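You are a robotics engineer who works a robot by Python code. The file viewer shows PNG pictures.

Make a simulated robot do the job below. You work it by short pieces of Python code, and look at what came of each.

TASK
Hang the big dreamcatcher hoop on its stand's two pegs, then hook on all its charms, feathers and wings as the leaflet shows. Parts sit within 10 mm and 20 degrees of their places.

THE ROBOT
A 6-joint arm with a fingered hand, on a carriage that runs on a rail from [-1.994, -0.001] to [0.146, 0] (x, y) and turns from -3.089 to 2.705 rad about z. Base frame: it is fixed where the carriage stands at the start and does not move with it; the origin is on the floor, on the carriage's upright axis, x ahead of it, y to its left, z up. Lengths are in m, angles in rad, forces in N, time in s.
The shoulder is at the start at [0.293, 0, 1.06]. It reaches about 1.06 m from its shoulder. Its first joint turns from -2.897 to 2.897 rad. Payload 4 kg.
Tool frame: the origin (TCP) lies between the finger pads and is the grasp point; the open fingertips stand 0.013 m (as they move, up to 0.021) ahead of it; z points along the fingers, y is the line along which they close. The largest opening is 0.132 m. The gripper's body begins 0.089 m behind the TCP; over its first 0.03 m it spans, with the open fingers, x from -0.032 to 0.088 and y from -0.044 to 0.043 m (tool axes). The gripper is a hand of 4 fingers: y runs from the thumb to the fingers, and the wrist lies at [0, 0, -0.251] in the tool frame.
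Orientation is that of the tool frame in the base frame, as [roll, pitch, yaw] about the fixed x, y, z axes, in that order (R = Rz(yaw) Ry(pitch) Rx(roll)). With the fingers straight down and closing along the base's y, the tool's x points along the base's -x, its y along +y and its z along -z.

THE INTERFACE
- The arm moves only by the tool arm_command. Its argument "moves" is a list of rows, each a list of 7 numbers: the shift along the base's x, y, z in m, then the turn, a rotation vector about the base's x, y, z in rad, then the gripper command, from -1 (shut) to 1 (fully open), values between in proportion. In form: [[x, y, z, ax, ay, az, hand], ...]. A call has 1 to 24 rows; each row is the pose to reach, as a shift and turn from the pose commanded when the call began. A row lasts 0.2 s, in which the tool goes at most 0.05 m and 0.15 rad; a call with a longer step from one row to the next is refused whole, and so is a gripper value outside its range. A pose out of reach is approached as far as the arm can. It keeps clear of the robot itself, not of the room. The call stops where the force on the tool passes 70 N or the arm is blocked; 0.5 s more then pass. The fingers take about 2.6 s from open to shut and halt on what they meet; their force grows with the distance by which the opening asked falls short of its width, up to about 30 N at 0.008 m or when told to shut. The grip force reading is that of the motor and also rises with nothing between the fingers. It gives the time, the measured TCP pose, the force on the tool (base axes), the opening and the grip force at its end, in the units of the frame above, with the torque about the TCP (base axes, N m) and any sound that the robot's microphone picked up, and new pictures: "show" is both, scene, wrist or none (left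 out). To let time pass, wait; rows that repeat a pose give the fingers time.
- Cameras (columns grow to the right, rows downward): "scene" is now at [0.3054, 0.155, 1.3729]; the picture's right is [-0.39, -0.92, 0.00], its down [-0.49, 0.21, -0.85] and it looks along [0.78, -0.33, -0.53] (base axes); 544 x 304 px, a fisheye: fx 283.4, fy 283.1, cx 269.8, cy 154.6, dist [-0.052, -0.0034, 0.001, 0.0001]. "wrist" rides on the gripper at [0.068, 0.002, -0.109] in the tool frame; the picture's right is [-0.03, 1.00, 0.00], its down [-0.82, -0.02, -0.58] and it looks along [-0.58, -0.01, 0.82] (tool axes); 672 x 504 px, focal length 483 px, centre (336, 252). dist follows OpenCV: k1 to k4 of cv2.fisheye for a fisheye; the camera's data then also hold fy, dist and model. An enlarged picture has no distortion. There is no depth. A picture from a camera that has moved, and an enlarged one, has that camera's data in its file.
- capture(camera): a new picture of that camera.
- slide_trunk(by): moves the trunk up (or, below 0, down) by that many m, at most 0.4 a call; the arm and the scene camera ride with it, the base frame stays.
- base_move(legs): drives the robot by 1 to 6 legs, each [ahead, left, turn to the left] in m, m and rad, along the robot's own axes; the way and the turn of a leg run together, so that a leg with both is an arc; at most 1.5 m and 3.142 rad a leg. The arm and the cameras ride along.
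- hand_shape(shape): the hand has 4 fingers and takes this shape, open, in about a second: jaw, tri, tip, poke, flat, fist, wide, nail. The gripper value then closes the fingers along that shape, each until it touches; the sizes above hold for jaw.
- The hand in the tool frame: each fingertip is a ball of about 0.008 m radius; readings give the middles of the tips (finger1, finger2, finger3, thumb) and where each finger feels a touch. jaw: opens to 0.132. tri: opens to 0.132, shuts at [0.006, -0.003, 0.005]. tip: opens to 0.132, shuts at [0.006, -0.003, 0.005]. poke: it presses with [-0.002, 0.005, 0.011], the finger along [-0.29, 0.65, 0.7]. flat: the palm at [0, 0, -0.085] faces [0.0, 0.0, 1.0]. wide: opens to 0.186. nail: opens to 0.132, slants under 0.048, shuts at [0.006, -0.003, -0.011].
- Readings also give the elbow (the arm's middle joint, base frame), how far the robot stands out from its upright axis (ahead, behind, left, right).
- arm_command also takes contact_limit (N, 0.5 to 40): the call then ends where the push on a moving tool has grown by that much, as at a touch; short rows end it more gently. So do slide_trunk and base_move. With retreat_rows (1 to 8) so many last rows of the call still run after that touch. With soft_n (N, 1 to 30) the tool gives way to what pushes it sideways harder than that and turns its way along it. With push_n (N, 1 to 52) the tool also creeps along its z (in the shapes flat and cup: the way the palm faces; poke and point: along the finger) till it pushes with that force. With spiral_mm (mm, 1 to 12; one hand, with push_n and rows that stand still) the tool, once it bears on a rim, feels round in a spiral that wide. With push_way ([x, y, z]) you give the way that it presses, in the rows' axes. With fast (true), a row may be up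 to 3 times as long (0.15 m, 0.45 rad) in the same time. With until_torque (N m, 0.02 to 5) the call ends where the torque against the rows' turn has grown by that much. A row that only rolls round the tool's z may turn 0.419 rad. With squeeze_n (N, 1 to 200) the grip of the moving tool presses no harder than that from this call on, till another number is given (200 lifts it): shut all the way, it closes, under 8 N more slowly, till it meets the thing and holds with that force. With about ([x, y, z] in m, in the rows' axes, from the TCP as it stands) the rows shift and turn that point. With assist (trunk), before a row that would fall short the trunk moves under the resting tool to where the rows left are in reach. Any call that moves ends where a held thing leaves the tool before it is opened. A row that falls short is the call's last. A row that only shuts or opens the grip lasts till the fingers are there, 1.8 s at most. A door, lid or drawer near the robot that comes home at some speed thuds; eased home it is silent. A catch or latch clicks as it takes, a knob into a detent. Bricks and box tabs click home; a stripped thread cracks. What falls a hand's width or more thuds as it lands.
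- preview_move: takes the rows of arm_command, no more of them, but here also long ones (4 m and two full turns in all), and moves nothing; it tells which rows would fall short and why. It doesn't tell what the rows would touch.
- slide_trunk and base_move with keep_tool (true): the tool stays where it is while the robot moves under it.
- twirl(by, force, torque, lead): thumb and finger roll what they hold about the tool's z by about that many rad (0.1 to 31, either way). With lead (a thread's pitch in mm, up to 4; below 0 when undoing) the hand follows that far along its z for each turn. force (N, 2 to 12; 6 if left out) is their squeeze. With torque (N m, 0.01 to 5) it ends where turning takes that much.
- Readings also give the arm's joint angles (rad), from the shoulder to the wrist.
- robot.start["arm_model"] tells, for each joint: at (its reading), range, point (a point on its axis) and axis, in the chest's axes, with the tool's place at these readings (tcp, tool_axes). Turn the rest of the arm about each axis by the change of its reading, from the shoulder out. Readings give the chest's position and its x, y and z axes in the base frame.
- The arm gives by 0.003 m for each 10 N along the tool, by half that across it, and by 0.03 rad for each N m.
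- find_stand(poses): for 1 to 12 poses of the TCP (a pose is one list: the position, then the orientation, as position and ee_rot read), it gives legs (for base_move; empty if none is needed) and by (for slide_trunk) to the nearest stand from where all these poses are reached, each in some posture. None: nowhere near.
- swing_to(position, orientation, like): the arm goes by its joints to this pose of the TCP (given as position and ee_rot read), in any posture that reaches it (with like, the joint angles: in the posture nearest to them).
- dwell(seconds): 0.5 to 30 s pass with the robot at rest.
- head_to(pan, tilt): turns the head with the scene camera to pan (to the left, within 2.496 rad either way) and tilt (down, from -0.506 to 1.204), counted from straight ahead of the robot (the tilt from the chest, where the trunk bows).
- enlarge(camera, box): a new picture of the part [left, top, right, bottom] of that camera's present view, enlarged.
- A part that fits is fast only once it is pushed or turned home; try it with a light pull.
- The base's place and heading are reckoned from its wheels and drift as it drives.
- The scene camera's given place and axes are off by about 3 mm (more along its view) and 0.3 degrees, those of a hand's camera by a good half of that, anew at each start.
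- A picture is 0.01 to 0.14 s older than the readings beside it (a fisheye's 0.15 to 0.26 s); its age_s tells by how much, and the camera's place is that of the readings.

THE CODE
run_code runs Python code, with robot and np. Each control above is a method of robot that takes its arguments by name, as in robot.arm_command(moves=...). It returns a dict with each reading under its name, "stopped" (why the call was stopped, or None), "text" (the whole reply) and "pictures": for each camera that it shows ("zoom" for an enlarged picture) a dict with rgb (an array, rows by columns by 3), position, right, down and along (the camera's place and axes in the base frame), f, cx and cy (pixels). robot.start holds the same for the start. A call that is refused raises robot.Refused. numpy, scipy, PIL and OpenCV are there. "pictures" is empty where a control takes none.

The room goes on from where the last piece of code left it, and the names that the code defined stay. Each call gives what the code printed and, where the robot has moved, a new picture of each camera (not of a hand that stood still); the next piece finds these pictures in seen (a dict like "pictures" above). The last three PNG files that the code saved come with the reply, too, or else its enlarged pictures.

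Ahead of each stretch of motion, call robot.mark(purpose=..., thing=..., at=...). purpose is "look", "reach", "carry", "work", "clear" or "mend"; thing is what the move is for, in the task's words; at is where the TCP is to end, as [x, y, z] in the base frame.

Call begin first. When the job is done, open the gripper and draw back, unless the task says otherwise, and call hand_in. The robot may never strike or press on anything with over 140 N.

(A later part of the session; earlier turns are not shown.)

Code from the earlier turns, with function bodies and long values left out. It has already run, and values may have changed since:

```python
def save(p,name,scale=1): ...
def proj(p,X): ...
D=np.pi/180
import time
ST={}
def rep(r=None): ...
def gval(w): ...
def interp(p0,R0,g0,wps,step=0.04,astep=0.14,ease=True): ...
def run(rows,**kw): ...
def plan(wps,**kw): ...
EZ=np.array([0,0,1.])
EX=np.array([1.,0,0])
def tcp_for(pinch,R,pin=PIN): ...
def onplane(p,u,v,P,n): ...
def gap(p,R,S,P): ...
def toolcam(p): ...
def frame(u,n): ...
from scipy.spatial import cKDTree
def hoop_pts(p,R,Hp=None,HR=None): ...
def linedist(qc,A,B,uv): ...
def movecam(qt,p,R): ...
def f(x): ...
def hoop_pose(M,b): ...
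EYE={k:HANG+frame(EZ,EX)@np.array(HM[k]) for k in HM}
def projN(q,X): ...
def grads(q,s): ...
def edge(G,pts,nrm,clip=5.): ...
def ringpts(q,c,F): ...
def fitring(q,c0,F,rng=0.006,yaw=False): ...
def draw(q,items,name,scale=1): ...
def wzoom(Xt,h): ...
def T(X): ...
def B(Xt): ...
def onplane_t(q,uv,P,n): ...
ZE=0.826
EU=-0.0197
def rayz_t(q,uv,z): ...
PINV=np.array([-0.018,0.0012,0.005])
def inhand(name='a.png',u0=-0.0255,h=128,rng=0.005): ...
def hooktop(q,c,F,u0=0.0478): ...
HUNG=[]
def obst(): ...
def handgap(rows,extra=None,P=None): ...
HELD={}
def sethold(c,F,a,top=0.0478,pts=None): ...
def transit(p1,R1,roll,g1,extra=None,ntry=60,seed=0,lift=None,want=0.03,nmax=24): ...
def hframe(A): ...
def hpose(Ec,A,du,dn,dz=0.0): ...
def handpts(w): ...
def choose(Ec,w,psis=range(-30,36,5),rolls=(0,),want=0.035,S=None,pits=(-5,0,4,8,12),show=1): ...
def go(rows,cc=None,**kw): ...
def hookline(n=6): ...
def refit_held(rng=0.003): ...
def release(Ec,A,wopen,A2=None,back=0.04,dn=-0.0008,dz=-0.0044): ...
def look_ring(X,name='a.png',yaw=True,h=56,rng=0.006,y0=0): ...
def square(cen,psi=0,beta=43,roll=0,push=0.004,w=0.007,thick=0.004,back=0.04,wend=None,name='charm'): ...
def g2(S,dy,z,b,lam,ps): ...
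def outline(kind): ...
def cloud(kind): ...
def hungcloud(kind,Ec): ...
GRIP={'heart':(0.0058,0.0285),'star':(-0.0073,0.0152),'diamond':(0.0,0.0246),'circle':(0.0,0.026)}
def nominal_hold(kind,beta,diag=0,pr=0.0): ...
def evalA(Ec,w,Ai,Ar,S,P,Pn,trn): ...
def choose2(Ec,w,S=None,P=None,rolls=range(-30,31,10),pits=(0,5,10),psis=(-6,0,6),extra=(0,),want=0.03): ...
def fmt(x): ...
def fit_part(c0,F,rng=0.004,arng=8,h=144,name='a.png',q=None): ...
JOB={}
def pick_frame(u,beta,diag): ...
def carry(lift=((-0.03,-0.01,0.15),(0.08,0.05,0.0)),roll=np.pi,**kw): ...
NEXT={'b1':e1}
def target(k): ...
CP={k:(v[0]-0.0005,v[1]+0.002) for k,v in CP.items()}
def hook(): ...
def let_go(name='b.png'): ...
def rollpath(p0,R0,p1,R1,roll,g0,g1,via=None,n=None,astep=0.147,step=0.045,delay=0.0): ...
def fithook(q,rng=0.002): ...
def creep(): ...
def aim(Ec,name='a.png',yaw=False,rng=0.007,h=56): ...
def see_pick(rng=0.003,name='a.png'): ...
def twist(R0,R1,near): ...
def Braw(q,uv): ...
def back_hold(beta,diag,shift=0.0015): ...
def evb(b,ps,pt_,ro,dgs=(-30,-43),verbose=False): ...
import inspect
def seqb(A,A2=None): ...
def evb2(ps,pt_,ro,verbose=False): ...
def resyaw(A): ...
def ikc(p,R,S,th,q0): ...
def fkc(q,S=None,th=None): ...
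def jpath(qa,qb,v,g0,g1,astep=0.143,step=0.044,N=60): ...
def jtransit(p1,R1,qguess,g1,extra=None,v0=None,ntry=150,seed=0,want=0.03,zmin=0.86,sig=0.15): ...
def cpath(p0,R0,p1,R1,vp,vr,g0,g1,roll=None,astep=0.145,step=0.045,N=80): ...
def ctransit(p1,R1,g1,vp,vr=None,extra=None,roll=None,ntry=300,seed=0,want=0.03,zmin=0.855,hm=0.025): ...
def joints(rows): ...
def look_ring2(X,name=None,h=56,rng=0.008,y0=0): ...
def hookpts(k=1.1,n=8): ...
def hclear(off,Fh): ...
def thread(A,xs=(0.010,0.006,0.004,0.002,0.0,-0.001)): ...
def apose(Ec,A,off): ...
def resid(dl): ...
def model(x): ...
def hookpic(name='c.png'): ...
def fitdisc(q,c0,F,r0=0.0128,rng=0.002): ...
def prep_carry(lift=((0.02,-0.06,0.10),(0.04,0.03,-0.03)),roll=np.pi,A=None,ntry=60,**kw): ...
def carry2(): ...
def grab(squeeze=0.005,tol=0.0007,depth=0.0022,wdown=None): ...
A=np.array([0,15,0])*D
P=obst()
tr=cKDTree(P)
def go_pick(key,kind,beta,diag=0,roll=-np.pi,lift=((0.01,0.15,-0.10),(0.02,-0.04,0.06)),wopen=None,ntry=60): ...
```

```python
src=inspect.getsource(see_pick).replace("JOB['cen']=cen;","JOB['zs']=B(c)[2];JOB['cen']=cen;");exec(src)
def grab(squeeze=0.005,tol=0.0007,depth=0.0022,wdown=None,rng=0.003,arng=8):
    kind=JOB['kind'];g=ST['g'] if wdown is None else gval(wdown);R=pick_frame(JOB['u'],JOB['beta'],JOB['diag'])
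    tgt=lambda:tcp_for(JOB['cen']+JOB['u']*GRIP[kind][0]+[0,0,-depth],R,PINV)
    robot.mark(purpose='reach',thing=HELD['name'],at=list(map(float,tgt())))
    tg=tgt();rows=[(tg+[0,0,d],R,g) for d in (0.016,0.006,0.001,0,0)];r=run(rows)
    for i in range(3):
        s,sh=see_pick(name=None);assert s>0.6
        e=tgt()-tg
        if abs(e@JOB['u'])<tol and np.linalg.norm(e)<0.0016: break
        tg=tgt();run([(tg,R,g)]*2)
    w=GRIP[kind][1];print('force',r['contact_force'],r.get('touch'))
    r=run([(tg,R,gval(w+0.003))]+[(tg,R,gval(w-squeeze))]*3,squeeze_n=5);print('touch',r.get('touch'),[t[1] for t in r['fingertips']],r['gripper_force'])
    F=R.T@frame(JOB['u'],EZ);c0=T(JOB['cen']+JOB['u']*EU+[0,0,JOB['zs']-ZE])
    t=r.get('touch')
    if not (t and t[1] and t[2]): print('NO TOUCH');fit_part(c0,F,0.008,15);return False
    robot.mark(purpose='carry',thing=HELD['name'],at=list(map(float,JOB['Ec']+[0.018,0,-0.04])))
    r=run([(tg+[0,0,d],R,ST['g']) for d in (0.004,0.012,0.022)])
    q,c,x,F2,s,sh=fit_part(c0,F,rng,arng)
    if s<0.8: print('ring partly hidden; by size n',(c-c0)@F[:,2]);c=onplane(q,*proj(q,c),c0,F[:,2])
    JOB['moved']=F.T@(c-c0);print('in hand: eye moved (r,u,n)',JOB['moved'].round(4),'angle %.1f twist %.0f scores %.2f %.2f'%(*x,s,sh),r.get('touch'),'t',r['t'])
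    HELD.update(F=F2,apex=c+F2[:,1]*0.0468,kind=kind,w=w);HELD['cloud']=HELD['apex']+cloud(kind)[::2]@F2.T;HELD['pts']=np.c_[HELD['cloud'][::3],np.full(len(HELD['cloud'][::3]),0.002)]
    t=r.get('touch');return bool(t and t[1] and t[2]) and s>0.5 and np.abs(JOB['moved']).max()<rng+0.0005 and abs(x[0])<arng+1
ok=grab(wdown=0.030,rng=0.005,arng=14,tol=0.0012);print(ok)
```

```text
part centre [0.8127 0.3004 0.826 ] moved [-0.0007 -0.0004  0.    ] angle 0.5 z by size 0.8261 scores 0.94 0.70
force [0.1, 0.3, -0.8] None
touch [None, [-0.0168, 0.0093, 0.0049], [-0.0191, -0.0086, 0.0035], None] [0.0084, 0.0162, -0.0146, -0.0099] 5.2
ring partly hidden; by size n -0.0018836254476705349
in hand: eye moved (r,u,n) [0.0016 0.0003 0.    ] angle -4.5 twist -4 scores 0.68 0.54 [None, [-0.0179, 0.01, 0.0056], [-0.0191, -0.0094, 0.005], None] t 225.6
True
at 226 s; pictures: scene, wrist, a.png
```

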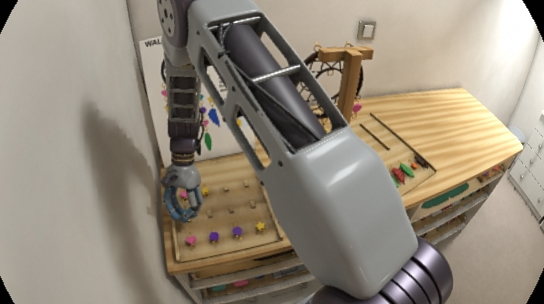

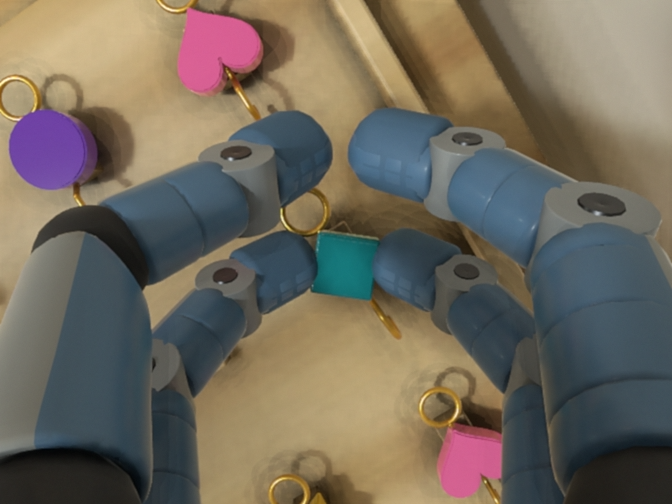

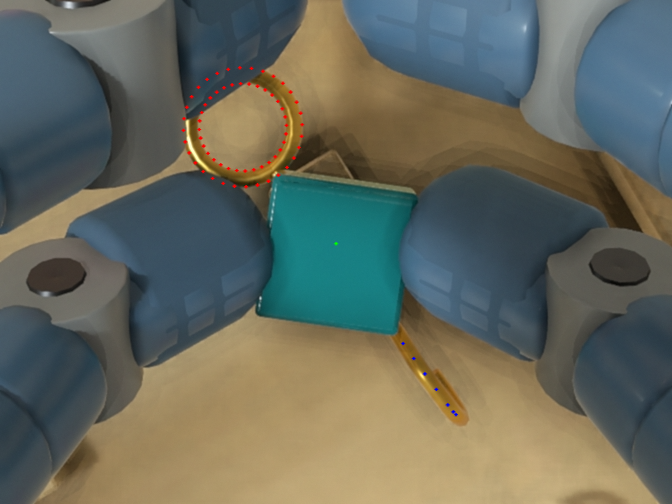

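```python
carry2()
```

```text
t 230.7 stop None p [0.8334, -0.0689, 1.0139] F [0.1, 0.1, -0.2] w 0.0145 gf 5.3 
  q [0.332, 0.899, 0.0, 1.466, -0.384, 1.614, 2.033] chest [0.3667, 0.0594, 1.1776] elbow [0.7235, 0.0341, 1.4097] base [0.1413, -0.0028, 0.257]
[None, [-0.0184, 0.0098, 0.0053], [-0.0184, -0.0096, 0.0052], None]
hook shift -0.3 -0.0 -0.3 eye [ 0.7907 -0.0646  1.0469] vs exp [-0.0033 -0.002  -0.0002] scores 0.87 1.12 | apex-eye (r,u,n) [ 0.0017 -0.0031  0.0204]
at 231 s; pictures: scene, wrist, b.png
```

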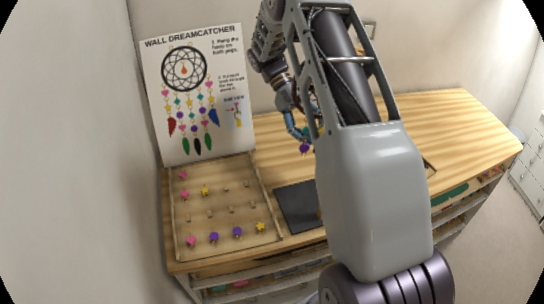

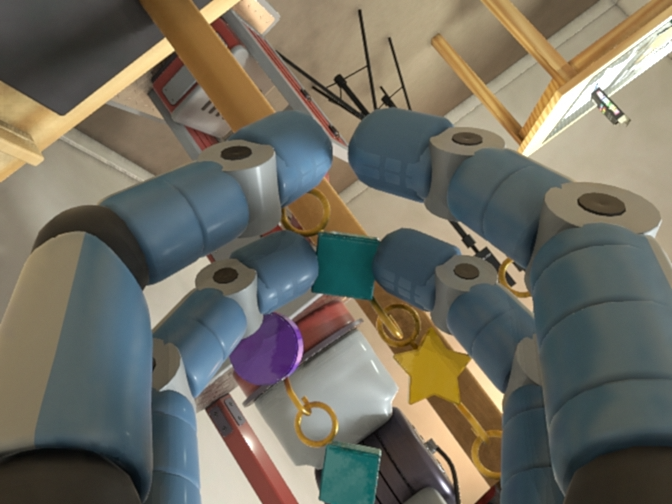

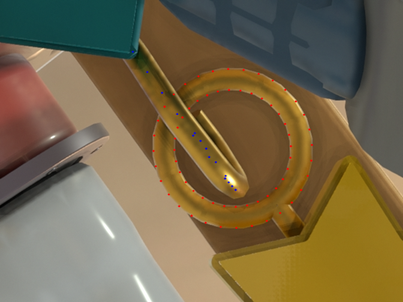

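```python
hook();print(ST['r'].get('touch'))
```

```text
hook shift 0.0 -0.0 -0.1 eye [ 0.7898 -0.0651  1.0461] vs exp [-0.0009 -0.0005 -0.0007] scores 0.83 1.11 | apex-eye (r,u,n) [0.0005 0.0009 0.0092]
hook shift -0.1 -0.0 -0.2 eye [ 0.7821 -0.0665  1.0465] vs exp [-0.0077 -0.0014  0.0003] scores 0.85 1.14 | apex-eye (r,u,n) [ 0.0014 -0.004   0.005 ]
[None, [-0.0178, 0.0102, 0.0046], [-0.0188, -0.0089, 0.0053], None]
at 233 s; pictures: scene, wrist, b.png, c.png
```

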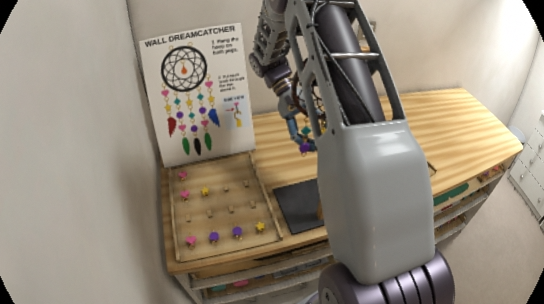

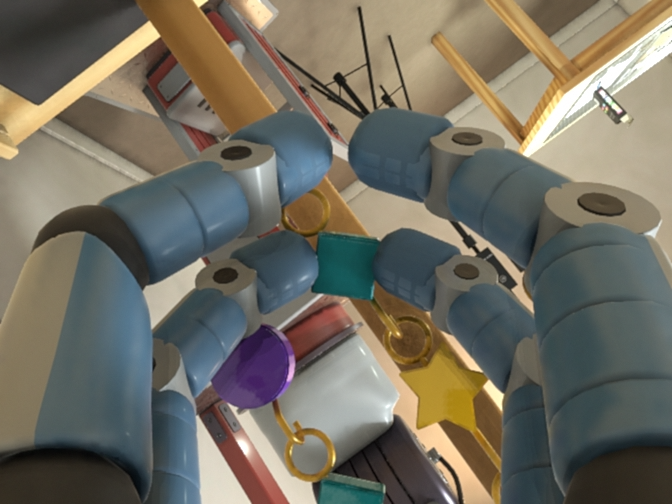

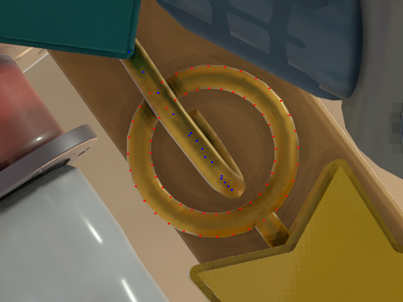

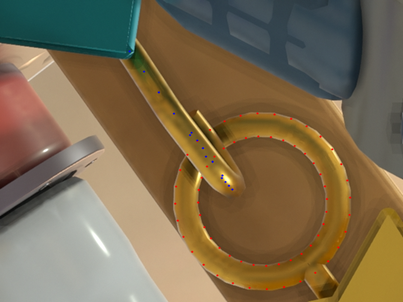

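```python
E1=JOB['E1'].copy();A=JOB['Ai'];g=ST['g']
robot.mark(purpose='mend',thing='diamond charm',at=list(map(float,hpose(E1,A,0,-0.001,-0.0044)[0])))
p_,R_=apose(E1,A,[0.0012,-0.0003,0.0038])
r=run(plan([(p_,R_,g,0.003)])+[(p_,R_,g)]*2)
q,E_=aim(E1,'c.png',rng=0.003);save(wzoom(HELD['apex'],40),'b.png')
```

```text
hook shift 0.1 -0.0 -0.3 eye [ 0.7911 -0.0658  1.0467] vs exp [ 0.0013 -0.0007  0.0005] scores 0.81 1.08 | apex-eye (r,u,n) [0.0005 0.0031 0.0009]
at 234 s; pictures: scene, wrist, c.png, b.png
```

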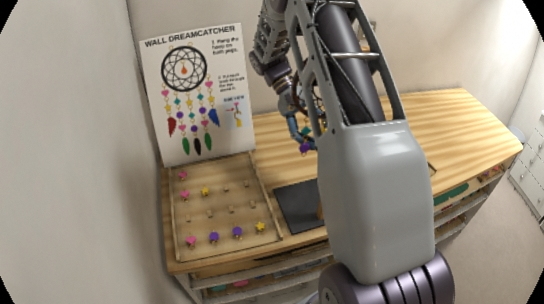

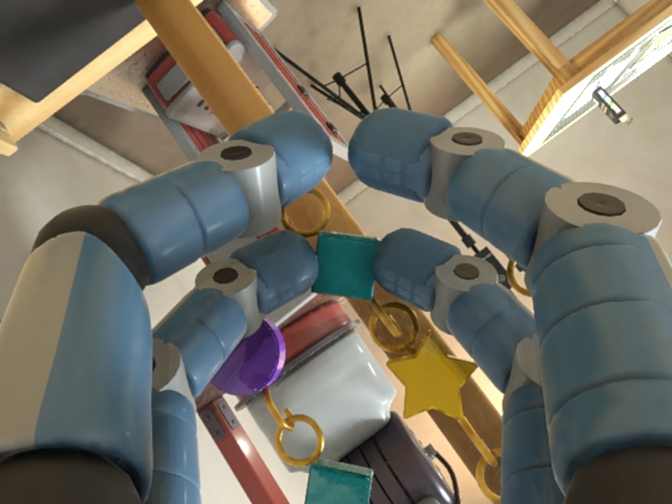

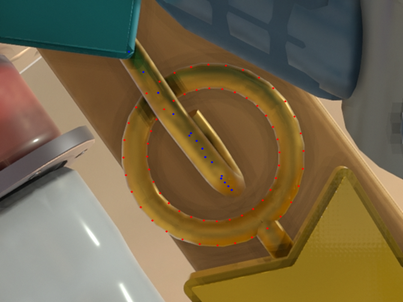

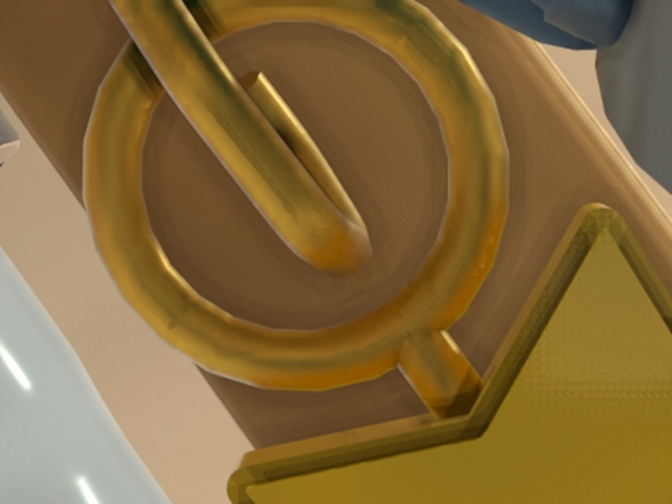

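```python
E_=np.array([0.7906,-0.0657,1.0465])
rr=plan([(*apose(E_,A,[-0.0028,0,0.0032]),g,0.002)]);rr.append(rr[-1]);rr+=interp(*rr[-1],[(*apose(E_,A,[-0.0026,0,-0.0018]),g,0.0025)]);rr.append(rr[-1])
r=run(rr);q,JOB['E']=aim(E_,'c.png',rng=0.003);save(wzoom(HELD['apex'],40),'b.png')
```

```text
hook shift 0.0 -0.0 -0.1 eye [ 0.7905 -0.0656  1.0457] vs exp [-0.0001  0.0001 -0.0008] scores 0.81 1.10 | apex-eye (r,u,n) [-0.0001 -0.0002 -0.0027]
at 236 s; pictures: scene, wrist, c.png, b.png
```

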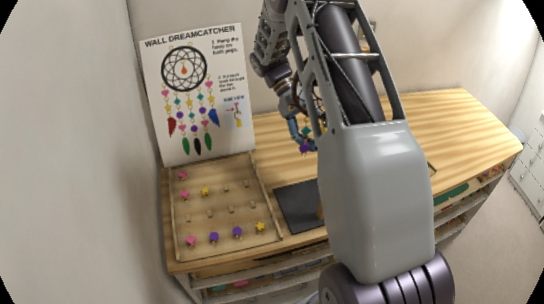

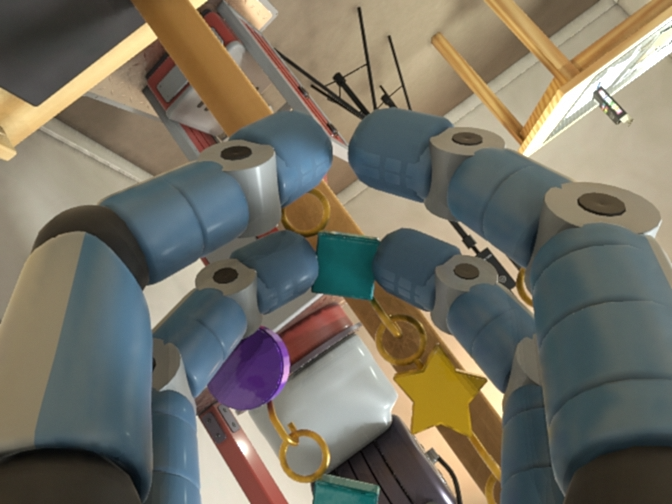

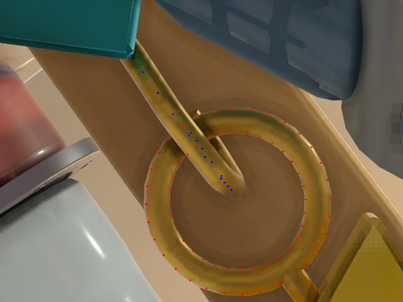

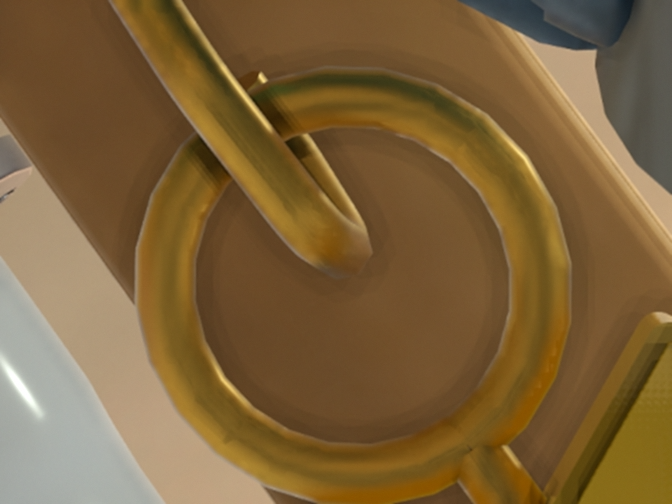

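```python
def hook():
    assert JOB['s'][0]>0.65 and JOB['s'][1]>0.8 and abs(JOB['E'][0]-0.792)<0.008,'unsure aim'
    A=JOB['Ai'];g=ST['g'];E_=JOB['E'];Fh,n=hframe(A);mid=-(Fh@np.array([0,-0.0031,-0.0047*0.55]));mid=mid-n*(mid@n);deep=-0.0015-0.004*np.sin(A[1])
    run(plan([(*apose(E_,A,mid+n*0.012),g,0.004),(*apose(E_,A,mid+n*0.0085),g,0.004)])+[(*apose(E_,A,mid+n*0.0085),g)])
    q,E_=aim(E_,'b.png',rng=0.003);JOB['E1']=JOB['E']=E_;assert JOB['s'][0]>0.65 and JOB['s'][1]>0.8,'unsure aim'
    rr=plan([(*apose(E_,A,mid+n*0.002),g,0.004),(*apose(E_,A,mid*0.9+n*deep),g,0.0025)]);rr.append(rr[-1]);rr+=interp(*rr[-1],[(*apose(E_,A,n*deep-EZ*0.002),g,0.003)]);rr.append(rr[-1])
    r=run(rr);q,JOB['E']=aim(E_,'c.png',rng=0.003);return abs(JOB['E'][0]-E_[0])<0.003
def let_go(name='b.png',extra=0.0075):
    k=JOB['strand'];release(JOB['E'],JOB['Ar'],HELD['w']+extra,back=0.035,dn=-0.0008-0.002*np.sin(JOB['Ar'][1]))
    X=JOB['E']+[0,0,-0.051];HUNG.append(hungcloud(HELD['kind'],[0.7925,JOB['E'][1],JOB['E'][2]]));time.sleep(0.6)
    if HELD['kind'] in ('heart','circle','diamond','star'): NEXT[k]=look_ring(X,None,yaw=True)
    q=wzoom(T(JOB['E']+[0,0,-0.026]),128);save(q,name,0.75);v=B(q['position'])-JOB['E'];print('view yaw %.0f'%(np.arctan2(v[1],v[0])/D))
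p_,R_=hpose(JOB['E'],A,0,-0.0014,-0.0044);print(handgap([(p_,R_,gval(0.0255))]))
let_go(extra=0.0085)
```

```text
[0.0056]
t 239.6 stop None p [0.8454, -0.0709, 1.0072] F [0.6, 0.1, 0.7] w 0.028 gf 0.0 
  q [0.332, 0.935, 0.0, 1.408, -0.384, 1.632, 2.023] chest [0.3666, 0.0594, 1.1776] elbow [0.7321, 0.0342, 1.3951] base [0.1413, -0.0028, 0.257]
ring [ 0.796  -0.0671  0.9953] vs [ 0.0055 -0.0015  0.0006] yaw 0 score 0.90
view yaw -1
at 240 s; pictures: scene, wrist, b.png
```

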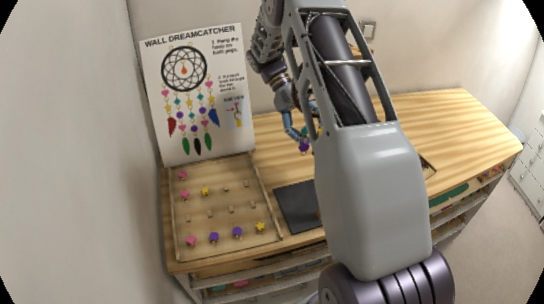

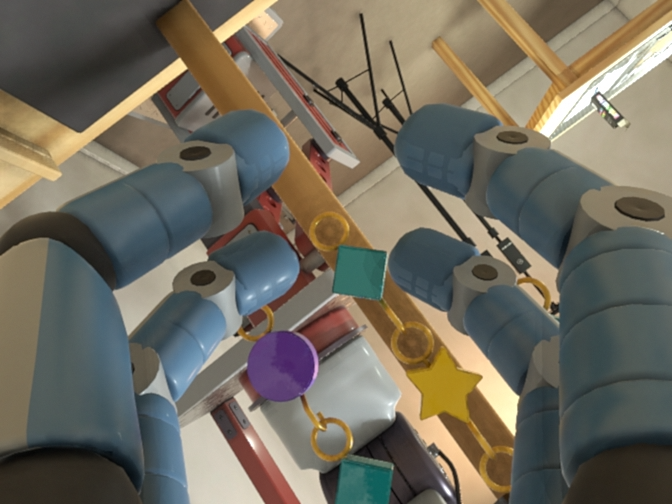

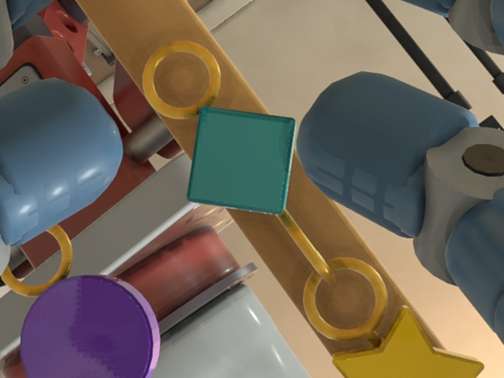

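```python
NEXT['b3']=np.array([0.792,-0.0655,0.9952])
def target(k):
    X=NEXT.get(k,EYE[k]);JOB['strand']=k;JOB['Ec']=np.array([0.792,X[1],X[2]])
NEXT['b2']=np.array([0.792,-0.110,1.057]);target('b2');print(JOB['Ec'])
for b in (34,38,42,46):
  for dg in (0,12,24):
    nominal_hold('circle',b*D,dg*D);res=choose2(JOB['Ec'],0.0256,rolls=range(-30,31,5),pits=(0,5,10),psis=(-6,0,6));print(b,dg,fmt(res[0]) if res else None)
```

```text
[ 0.792 -0.11   1.057]
34 0 score 39.0 yaw 0 pitch 10 roll 0 extra yaw 0 | arm 0.028 fingers 0.0034 body 0.0090 bend 1.65
34 12 score 30.5 yaw -6 pitch 10 roll 0 extra yaw 0 | arm 0.026 fingers 0.0020 body 0.0091 bend 1.66
34 24 score 31.4 yaw 6 pitch 10 roll -15 extra yaw 0 | arm 0.026 fingers 0.0033 body 0.0095 bend 1.62
38 0 score 40.0 yaw 0 pitch 10 roll -5 extra yaw 0 | arm 0.034 fingers 0.0041 body 0.0091 bend 1.57
38 12 score 37.0 yaw -6 pitch 10 roll -5 extra yaw 0 | arm 0.030 fingers 0.0037 body 0.0093 bend 1.59
38 24 score 34.0 yaw 6 pitch 10 roll -20 extra yaw 0 | arm 0.030 fingers 0.0058 body 0.0094 bend 1.56
42 0 score 40.0 yaw 0 pitch 10 roll -5 extra yaw 0 | arm 0.034 fingers 0.0032 body 0.0091 bend 1.49
42 12 score 37.0 yaw -6 pitch 10 roll -5 extra yaw 0 | arm 0.030 fingers 0.0036 body 0.0093 bend 1.51
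42 24 score 35.9 yaw 6 pitch 0 roll -25 extra yaw 0 | arm 0.029 fingers 0.0028 body 0.0099 bend 1.66
46 0 score 40.8 yaw 0 pitch 5 roll -10 extra yaw 0 | arm 0.030 fingers 0.0031 body 0.0096 bend 1.49
46 12 score 36.5 yaw -6 pitch 10 roll -5 extra yaw 0 | arm 0.030 fingers 0.0035 body 0.0093 bend 1.43
46 24 score 38.1 yaw 0 pitch 5 roll -20 extra yaw 0 | arm 0.029 fingers 0.0037 body 0.0096 bend 1.55
at 240 s; pictures: none, as the robot has not moved
```

```python
print(go_pick('c1','circle',39,0,wopen=0.037))
prep_carry(A=(0,10,-5),lift=((0.02,-0.04,0.08),(0.08,0.10,-0.04)),ntry=80)
ok=grab(wdown=0.035);print(ok)
```

```text
26 rows; arm gaps [0.0328 0.0406 0.0362 0.0833] bend 1.05..1.62 reach 0.661 hand gap mid 0.026 ends 0.025 0.052 via [[0.02, 0.19, -0.1], [-0.0, -0.07, 0.04]]
t 245.8 stop None p [0.7211, 0.2388, 0.8689] F [-0.5, -0.5, 0.3] w 0.0368 gf 0.1 
  q [-0.079, 0.932, 0.0, 1.822, 0.241, 1.051, -1.426] chest [0.3667, 0.0594, 1.1776] elbow [0.7076, 0.178, 1.3977] base [0.1413, -0.0028, 0.257]
part centre [0.7308 0.2365 0.826 ] moved [-0.0017 -0.0015  0.    ] angle 0.0 z by size 0.8270 scores 0.89 0.64
(np.float64(0.8852083655430609), np.float64(0.6434057664620587))
23 rows; arm gaps [0.0463 0.0578 0.03   0.0689] bend 1.04..1.55 reach 0.665 hand gap mid 0.020 ends 0.043 0.010 via [[0.01, -0.06, 0.02], [0.1, 0.1, -0.04]]
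part centre [0.7312 0.2384 0.826 ] moved [0.0005 0.0019 0.    ] angle -0.0 z by size 0.8249 scores 0.91 0.80
part centre [0.7308 0.2385 0.826 ] moved [-0.0005  0.0001  0.    ] angle 0.1 z by size 0.8256 scores 0.91 0.81
force [1.2, 0.7, 0.1] None
touch [None, [-0.0182, 0.0121, 0.0045], [-0.0168, -0.0127, 0.0047], None] [0.0121, 0.0175, -0.0189, -0.0163] 5.0
in hand: eye moved (r,u,n) [ 0.0008 -0.0004  0.0006] angle -0.1 twist -1 scores 0.91 0.72 [None, [-0.0184, 0.0119, 0.0052], [-0.0177, -0.0127, 0.0045], None] t 250.2
True
at 250 s; pictures: scene, wrist, a.png
```

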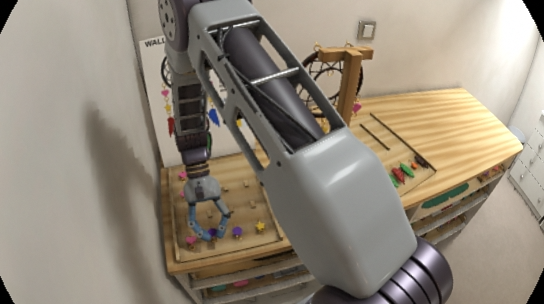

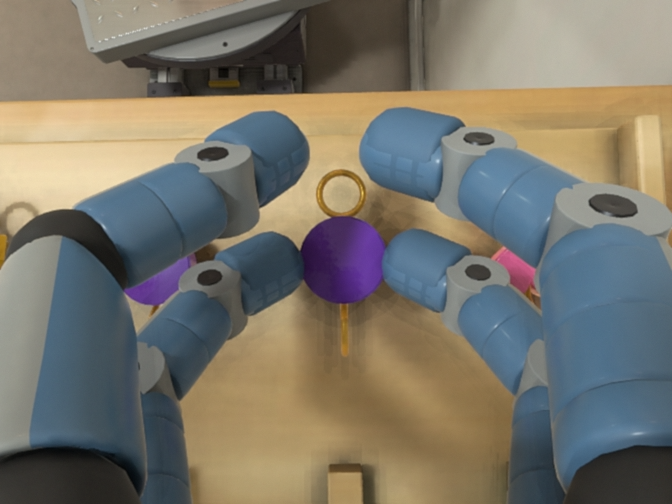

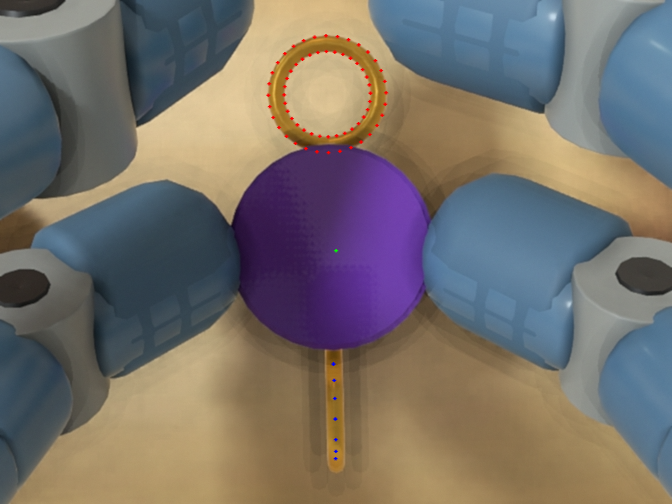

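```python
carry2();print(hook())
```

```text
t 255.3 stop None p [0.83, -0.1108, 1.0243] F [0.9, -0.1, -0.4] w 0.0234 gf 5.2 
  q [0.494, 0.831, 0.0, 1.47, -0.227, 1.536, 1.452] chest [0.3667, 0.0593, 1.1776] elbow [0.6993, -0.021, 1.4361] base [0.1413, -0.0028, 0.257]
[None, [-0.0183, 0.0124, 0.005], [-0.017, -0.0131, 0.0054], None]
hook shift -0.1 -0.1 0.2 eye [ 0.7919 -0.1106  1.0571] vs exp [-0.0001 -0.0006  0.0001] scores 0.91 1.20 | apex-eye (r,u,n) [ 0.0008 -0.0003  0.0178]
hook shift -0.0 -0.0 0.1 eye [ 0.7916 -0.1097  1.0582] vs exp [-0.0003  0.0009  0.0011] scores 0.90 1.19 | apex-eye (r,u,n) [-0.0007  0.0007  0.0091]
hook shift 0.0 -0.0 0.2 eye [ 0.7922 -0.1101  1.056 ] vs exp [ 0.0006 -0.0004 -0.0022] scores 0.91 1.20 | apex-eye (r,u,n) [ 0.0004  0.0007 -0.0027]
True
at 258 s; pictures: scene, wrist, b.png, c.png
```

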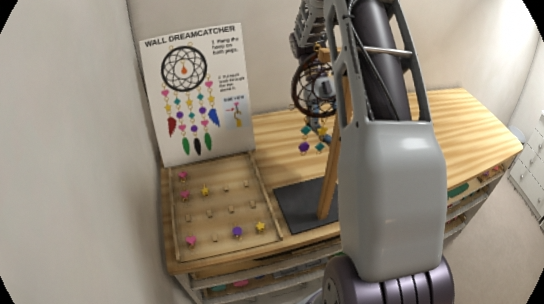

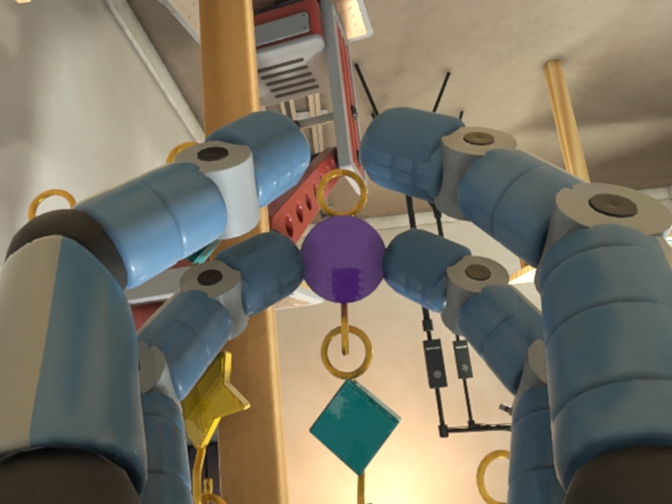

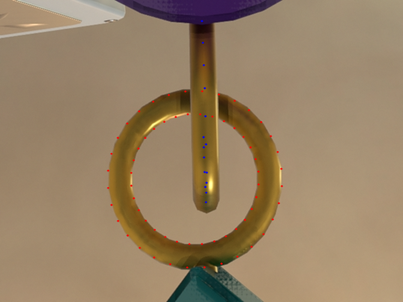

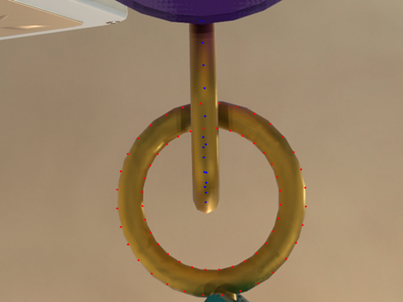

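```python
let_go()
target('b4');print(JOB['Ec'])
for b in (34,38,42,46):
    nominal_hold('heart',b*D,0);res=choose2(JOB['Ec'],0.0285,rolls=range(-30,31,5),pits=(0,5,10),psis=(-6,0,6));print(b,fmt(res[0]) if res else None)
```

```text
t 261.2 stop None p [0.8435, -0.1107, 1.0165] F [1.4, 1.4, -0.2] w 0.0315 gf 0.1 
  q [0.49, 0.876, 0.0, 1.408, -0.225, 1.555, 1.449] chest [0.3667, 0.0594, 1.1776] elbow [0.7108, -0.0217, 1.4189] base [0.1413, -0.0028, 0.257]
ring [ 0.7966 -0.111   1.007 ] vs [ 0.0045 -0.0009  0.002 ] yaw -1 score 0.92
view yaw 0
[ 0.792  -0.0227  1.0058]
34 score 36.7 yaw 6 pitch 10 roll -5 extra yaw 0 | arm 0.030 fingers 0.0038 body 0.0057 bend 1.54
38 score 37.1 yaw 6 pitch 5 roll -5 extra yaw 0 | arm 0.029 fingers 0.0027 body 0.0057 bend 1.55
42 score 37.6 yaw 6 pitch 5 roll 0 extra yaw 0 | arm 0.028 fingers 0.0044 body 0.0057 bend 1.48
46 score 38.8 yaw 6 pitch 0 roll 0 extra yaw 0 | arm 0.027 fingers 0.0028 body 0.0060 bend 1.50
at 261 s; pictures: scene, wrist, b.png
```

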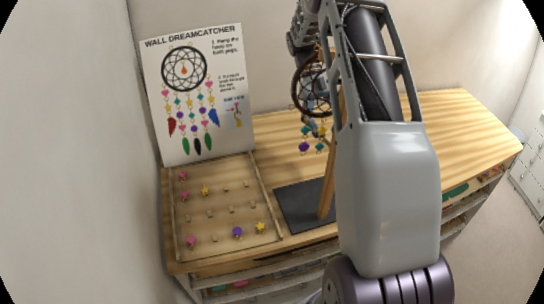

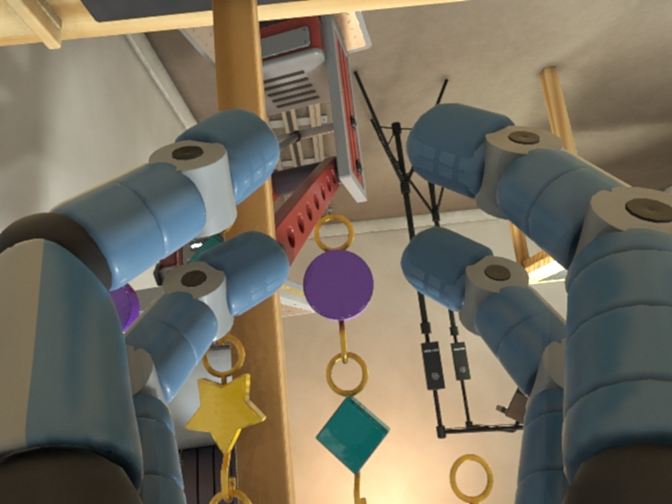

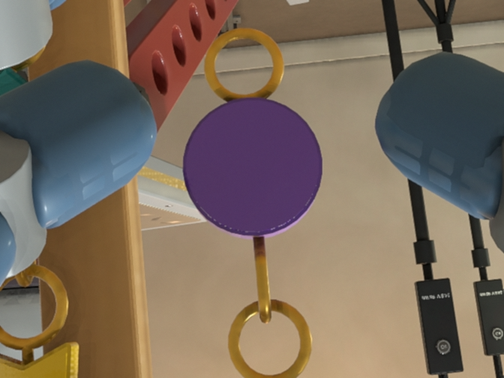

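```python
NEXT['b2']=np.array([0.792,-0.1105,1.006]);P=obst()
for b in (32,35,38,42):
    R=pick_frame(EX,b*D,0);p=tcp_for(np.array([*CP['h2'],0.824])+EX*0.0058,R,PINV);print(b,'pick',gap(p,R,ST['S'],P),gap(p+[0,0,0.03],R,ST['S'],P)[:4].min())
    nominal_hold('heart',b*D,0)
    for ps in (0,3):
        res=choose2(JOB['Ec'],0.0285,rolls=range(-10,11,5),pits=(5,10,13),psis=(ps,));print('   ',fmt(res[0]) if res else None)
```

```text
32 pick [0.1389 0.1197 0.0442 0.0392 1.3071 0.7124] 0.03924363533926778
    score 27.5 yaw 0 pitch 13 roll 0 extra yaw 0 | arm 0.018 fingers 0.0039 body 0.0059 bend 1.54
    score 33.2 yaw 3 pitch 13 roll -5 extra yaw 0 | arm 0.026 fingers 0.0030 body 0.0058 bend 1.53
35 pick [0.1345 0.1211 0.045  0.0392 1.3876 0.7244] 0.039203441731870695
    score 30.5 yaw 0 pitch 13 roll 0 extra yaw 0 | arm 0.021 fingers 0.0034 body 0.0059 bend 1.48
    score 34.8 yaw 3 pitch 13 roll -5 extra yaw 0 | arm 0.028 fingers 0.0027 body 0.0058 bend 1.47
38 pick [0.1309 0.1223 0.0368 0.0318 1.4694 0.7363] 0.039436169859444745
    score 29.6 yaw 0 pitch 13 roll 0 extra yaw 0 | arm 0.020 fingers 0.0029 body 0.0059 bend 1.42
    score 34.2 yaw 3 pitch 10 roll -5 extra yaw 0 | arm 0.028 fingers 0.0021 body 0.0057 bend 1.47
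42 pick [0.1277 0.1181 0.02   0.015  1.5814 0.7518] 0.023744679342617245
    score 27.7 yaw 0 pitch 5 roll -5 extra yaw 0 | arm 0.024 fingers 0.0001 body 0.0056 bend 1.49
    score 34.0 yaw 3 pitch 5 roll 0 extra yaw 0 | arm 0.023 fingers 0.0027 body 0.0058 bend 1.49
at 261 s; pictures: none, as the robot has not moved
```

```python
print(go_pick('h2','heart',36,0,wopen=0.038))
prep_carry(A=(4,10,-4),lift=((-0.04,-0.06,0.06),(0.06,0.10,-0.04)),ntry=80)
q=toolcam(robot.capture(camera='wrist')['pictures']['wrist'])
draw(q,[(projN(q,[T([x_,y_,z_]) for x_ in np.linspace(0.80,0.98,19)])[0],col) for y_,z_,col in ((0.338,0.813,(255,0,0)),(0.338,0.825,(0,255,0)))],'a.png')
```

```text
23 rows; arm gaps [0.0301 0.0365 0.0308 0.0486] bend 1.44..1.55 reach 0.724 hand gap mid 0.034 ends 0.024 0.032 via [[0.09, 0.23, -0.07], [-0.01, -0.03, 0.03]]
t 266.3 stop None p [0.8924, 0.3028, 0.8672] F [-0.5, 0.5, -0.6] w 0.0363 gf 0.1 
  q [-0.089, 1.199, 0.0, 1.105, 0.201, 1.433, -1.312] chest [0.3667, 0.0594, 1.1776] elbow [0.7526, 0.2007, 1.2934] base [0.1413, -0.0028, 0.257]
part centre [0.8966 0.3004 0.826 ] moved [-0.0019 -0.0016  0.    ] angle 0.1 z by size 0.8280 scores 0.92 0.69
(np.float64(0.9176672014236207), np.float64(0.692527177820909))
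22 rows; arm gaps [0.0384 0.0432 0.032  0.0486] bend 1.43..1.50 reach 0.722 hand gap mid 0.029 ends 0.038 0.010 via [[-0.02, -0.09, 0.03], [0.08, 0.17, -0.05]]
at 266 s; pictures: scene, wrist, a.png
```

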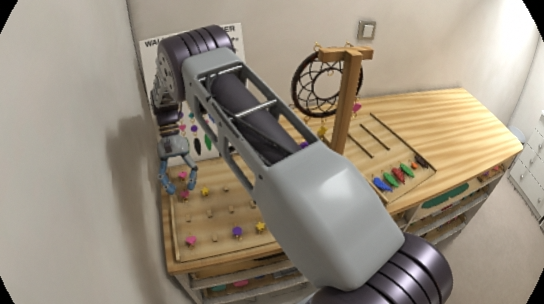

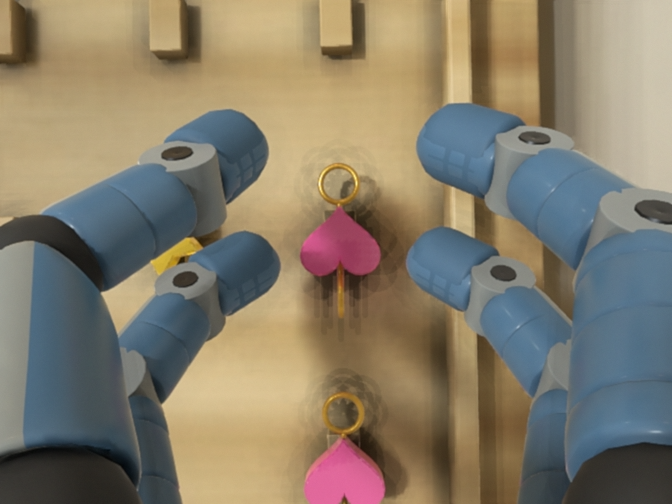

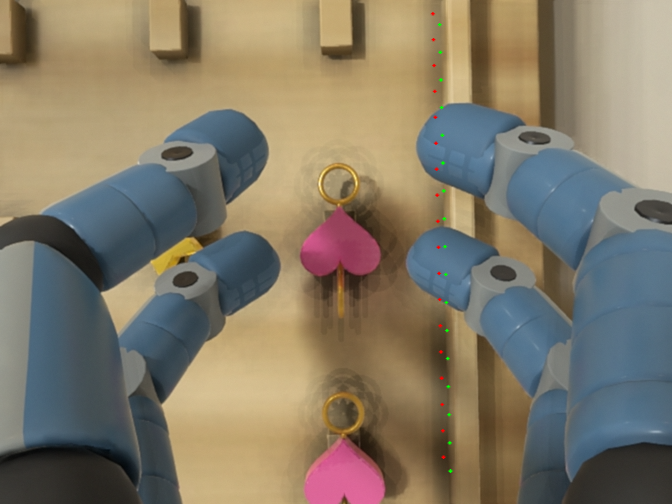

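```python
ok=grab(wdown=0.036,squeeze=0.005);print(ok)
```

```text
part centre [0.8984 0.3004 0.826 ] moved [ 0.0018 -0.      0.    ] angle 0.4 z by size 0.8263 scores 0.92 0.79
part centre [0.8981 0.2998 0.826 ] moved [-0.0003 -0.0005  0.    ] angle 0.3 z by size 0.8274 scores 0.93 0.81
force [-0.3, -0.1, -0.3] None
touch [None, [-0.0154, 0.0153, 0.0065], [-0.016, -0.0136, 0.0069], None] [0.0186, 0.0212, -0.0201, -0.0197] 0.1
in hand: eye moved (r,u,n) [-0.0008 -0.0012 -0.0002] angle 0.4 twist 0 scores 0.93 0.69 [None, [-0.0155, 0.0141, 0.0074], [-0.016, -0.0137, 0.0075], None] t 270.7
True
at 271 s; pictures: scene, wrist, a.png
```

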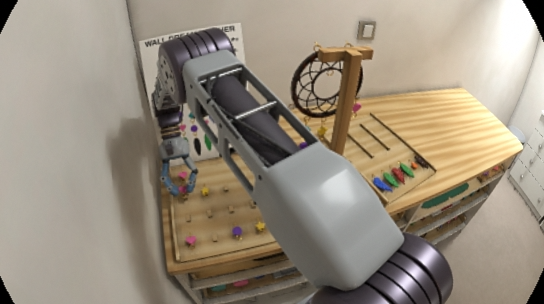

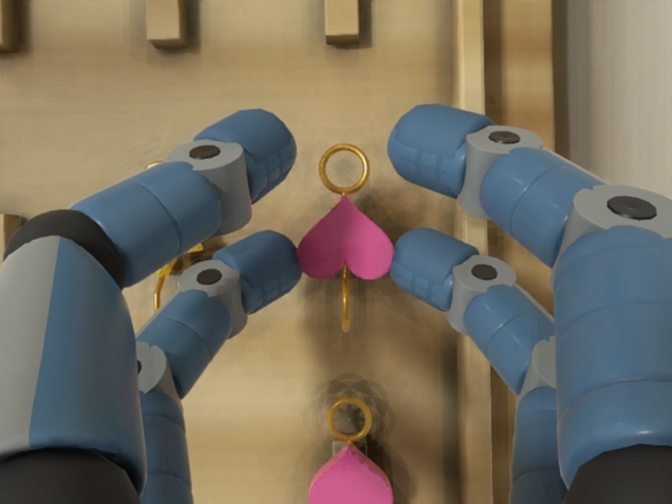

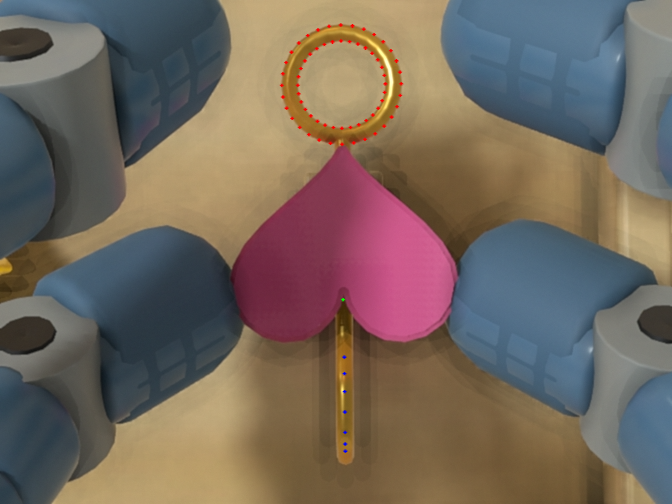

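```python
d_=[]
for i in range(2):
    time.sleep(0.8);d_.append(creep())
print(d_);assert abs(sum(d_))<0.15
carry2();print(hook())
```

```text
[np.float64(0.011140423027150185), np.float64(0.0019903312439942707)]
t 275.6 stop None p [0.8268, -0.0194, 0.9788] F [0.1, 0.4, -0.5] w 0.0231 gf 0.0 
  q [0.353, 0.895, 0.0, 1.511, -0.14, 1.497, 1.517] chest [0.3667, 0.0595, 1.1776] elbow [0.721, 0.0266, 1.4113] base [0.1413, -0.0028, 0.257]
[None, [-0.0162, 0.014, 0.0068], [-0.0162, -0.0138, 0.0059], None]
hook shift -0.2 -0.2 0.4 eye [ 0.7947 -0.0229  1.0055] vs exp [ 0.0027 -0.0002 -0.0003] scores 0.89 1.19 | apex-eye (r,u,n) [0.0003 0.0004 0.0152]
hook shift 0.3 -0.0 0.4 eye [ 0.7939 -0.0226  1.006 ] vs exp [-0.0008  0.0003  0.0005] scores 0.89 1.19 | apex-eye (r,u,n) [0.0001 0.0013 0.0097]
hook shift 0.1 -0.1 -0.0 eye [ 0.7909 -0.023   1.004 ] vs exp [-0.0029 -0.0004 -0.002 ] scores 0.90 1.21 | apex-eye (r,u,n) [ 0.0003 -0.0002  0.0008]
True
at 278 s; pictures: scene, wrist, b.png, c.png
```

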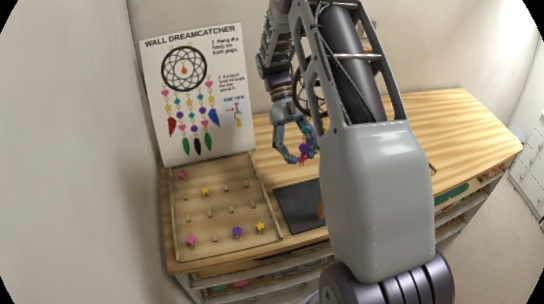

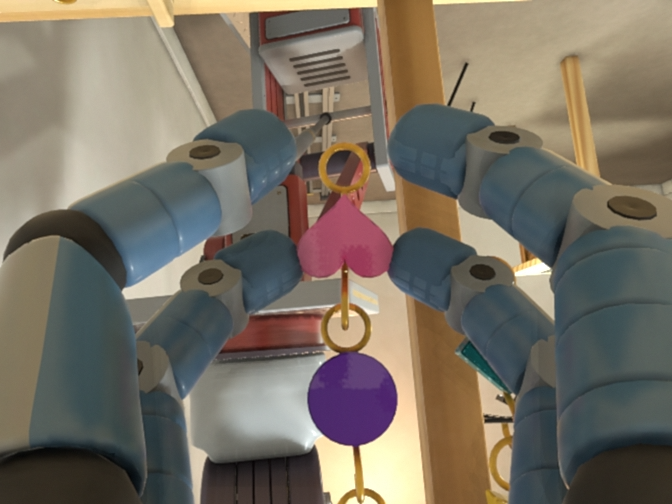

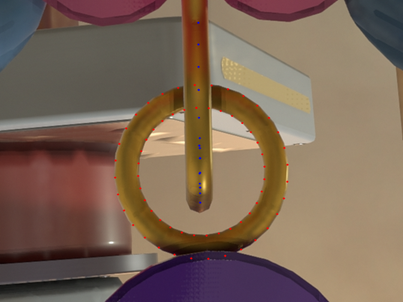

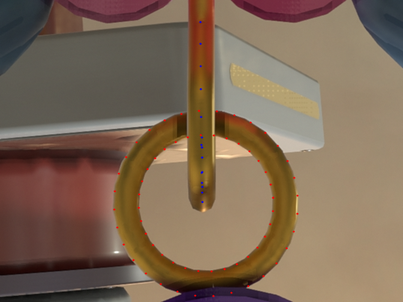

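```python
for h in (56,44,70):
    q,E_=aim(JOB['E'],'c.png' if h==44 else None,rng=0.002,h=h)
F=ST['cR'].T@frame(EZ,EX);c0=T(E_+[0,0,0.0197]+[0.0035,0,0]);q=wzoom(c0,80);c,rad,s,uv=fitdisc(q,c0,F);print('disc',B(c),rad,s,'dist',np.linalg.norm(c-q['position']))
save(wzoom(HELD['apex']-HELD['F'][:,1]*0.005,28),'b.png')
```

```text
hook shift 0.0 0.0 -0.0 eye [ 0.7909 -0.023   1.004 ] vs exp [0. 0. 0.] scores 0.90 1.23 | apex-eye (r,u,n) [ 0.0003 -0.0002  0.0007]
hook shift -0.0 -0.0 -0.1 eye [ 0.7902 -0.023   1.0039] vs exp [-0.0007 -0.     -0.0001] scores 0.78 1.23 | apex-eye (r,u,n) [ 0.0003 -0.0002  0.0015]
hook shift 0.0 0.0 -0.0 eye [ 0.7907 -0.023   1.004 ] vs exp [-0.0002 -0.     -0.    ] scores 0.90 1.23 | apex-eye (r,u,n) [ 0.0003 -0.0002  0.0009]
disc [ 0.7942 -0.023   1.0235] 0.012675395198975925 0.9288963113067509 dist 0.14092549526745254
at 278 s; pictures: c.png, b.png
```

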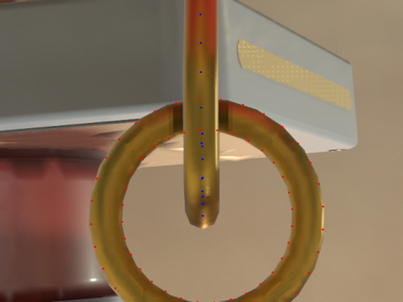

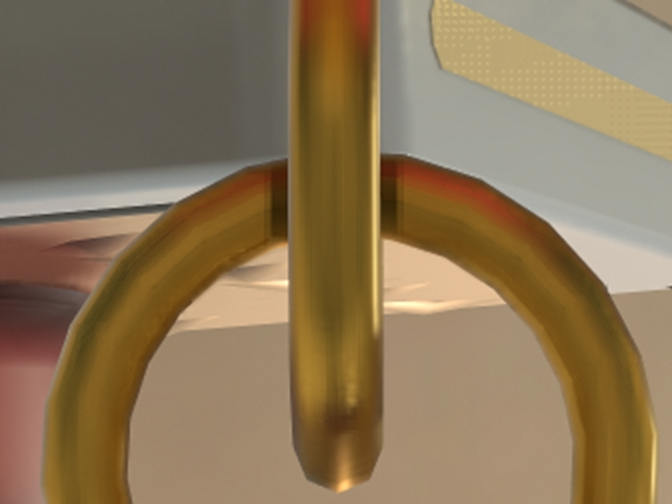

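```python
print(ST['p']-ST['cp'])
def let_go(name='b.png',extra=0.0075):
    k=JOB['strand'];A=JOB['Ar'];g=ST['g'];E0=JOB['E'];p,R=hpose(E0,A,0,-0.0008-0.002*np.sin(A[1]),-0.0044);n=hframe(A)[1]
    run(plan([(p,R,g,0.003)],astep=0.05)+[(p,R,g)])
    q,E_=aim(E0,'c.png',rng=0.003)
    if JOB['d'][2]>0.0028 or JOB['d'][1]>-0.0015: print('NOT SEATED AS EXPECTED');JOB['E']=E_;return False
    robot.mark(purpose='clear',thing=HELD.get('name','charm'),at=list(map(float,p+n*0.035)));wo=gval(HELD['w']+extra)
    run([(p,R,wo)]*2);run([(p+n*d,R,wo) for d in (0.003,0.008,0.015,0.026,0.035)]);rep()
    X=np.array([0.792,E_[1],E_[2]]);HUNG.append(hungcloud(HELD['kind'],X));X=X+[0,0,-0.051];time.sleep(0.6)
    if HELD['kind'] in ('heart','circle','diamond','star'): NEXT[k]=X;look_ring(X,None,yaw=True)
    q=wzoom(T(E_+[0,0,-0.026]),128);save(q,name,0.75);v=B(q['position'])-E_;print('view yaw %.0f'%(np.arctan2(v[1],v[0])/D));return True
print(let_go())
```

```text
[0.0008 0.0021 0.0003]
hook shift -1.3 0.4 -1.0 eye [ 0.7916 -0.024   1.0044] vs exp [ 0.0007 -0.0011  0.0004] scores 0.64 1.16 | apex-eye (r,u,n) [ 0.0001 -0.0039 -0.0025]
t 281.3 stop None p [0.8406, -0.0201, 0.9704] F [0.7, -0.4, -0.6] w 0.0363 gf 0.1 
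  q [0.351, 0.939, 0.0, 1.447, -0.14, 1.52, 1.513] chest [0.3667, 0.0594, 1.1776] elbow [0.7305, 0.025, 1.3943] base [0.1413, -0.0028, 0.257]
ring [ 0.7961 -0.0223  0.9545] vs [0.0041 0.0017 0.0011] yaw 1 score 0.98
view yaw 4
True
at 281 s; pictures: scene, wrist, c.png, b.png
```

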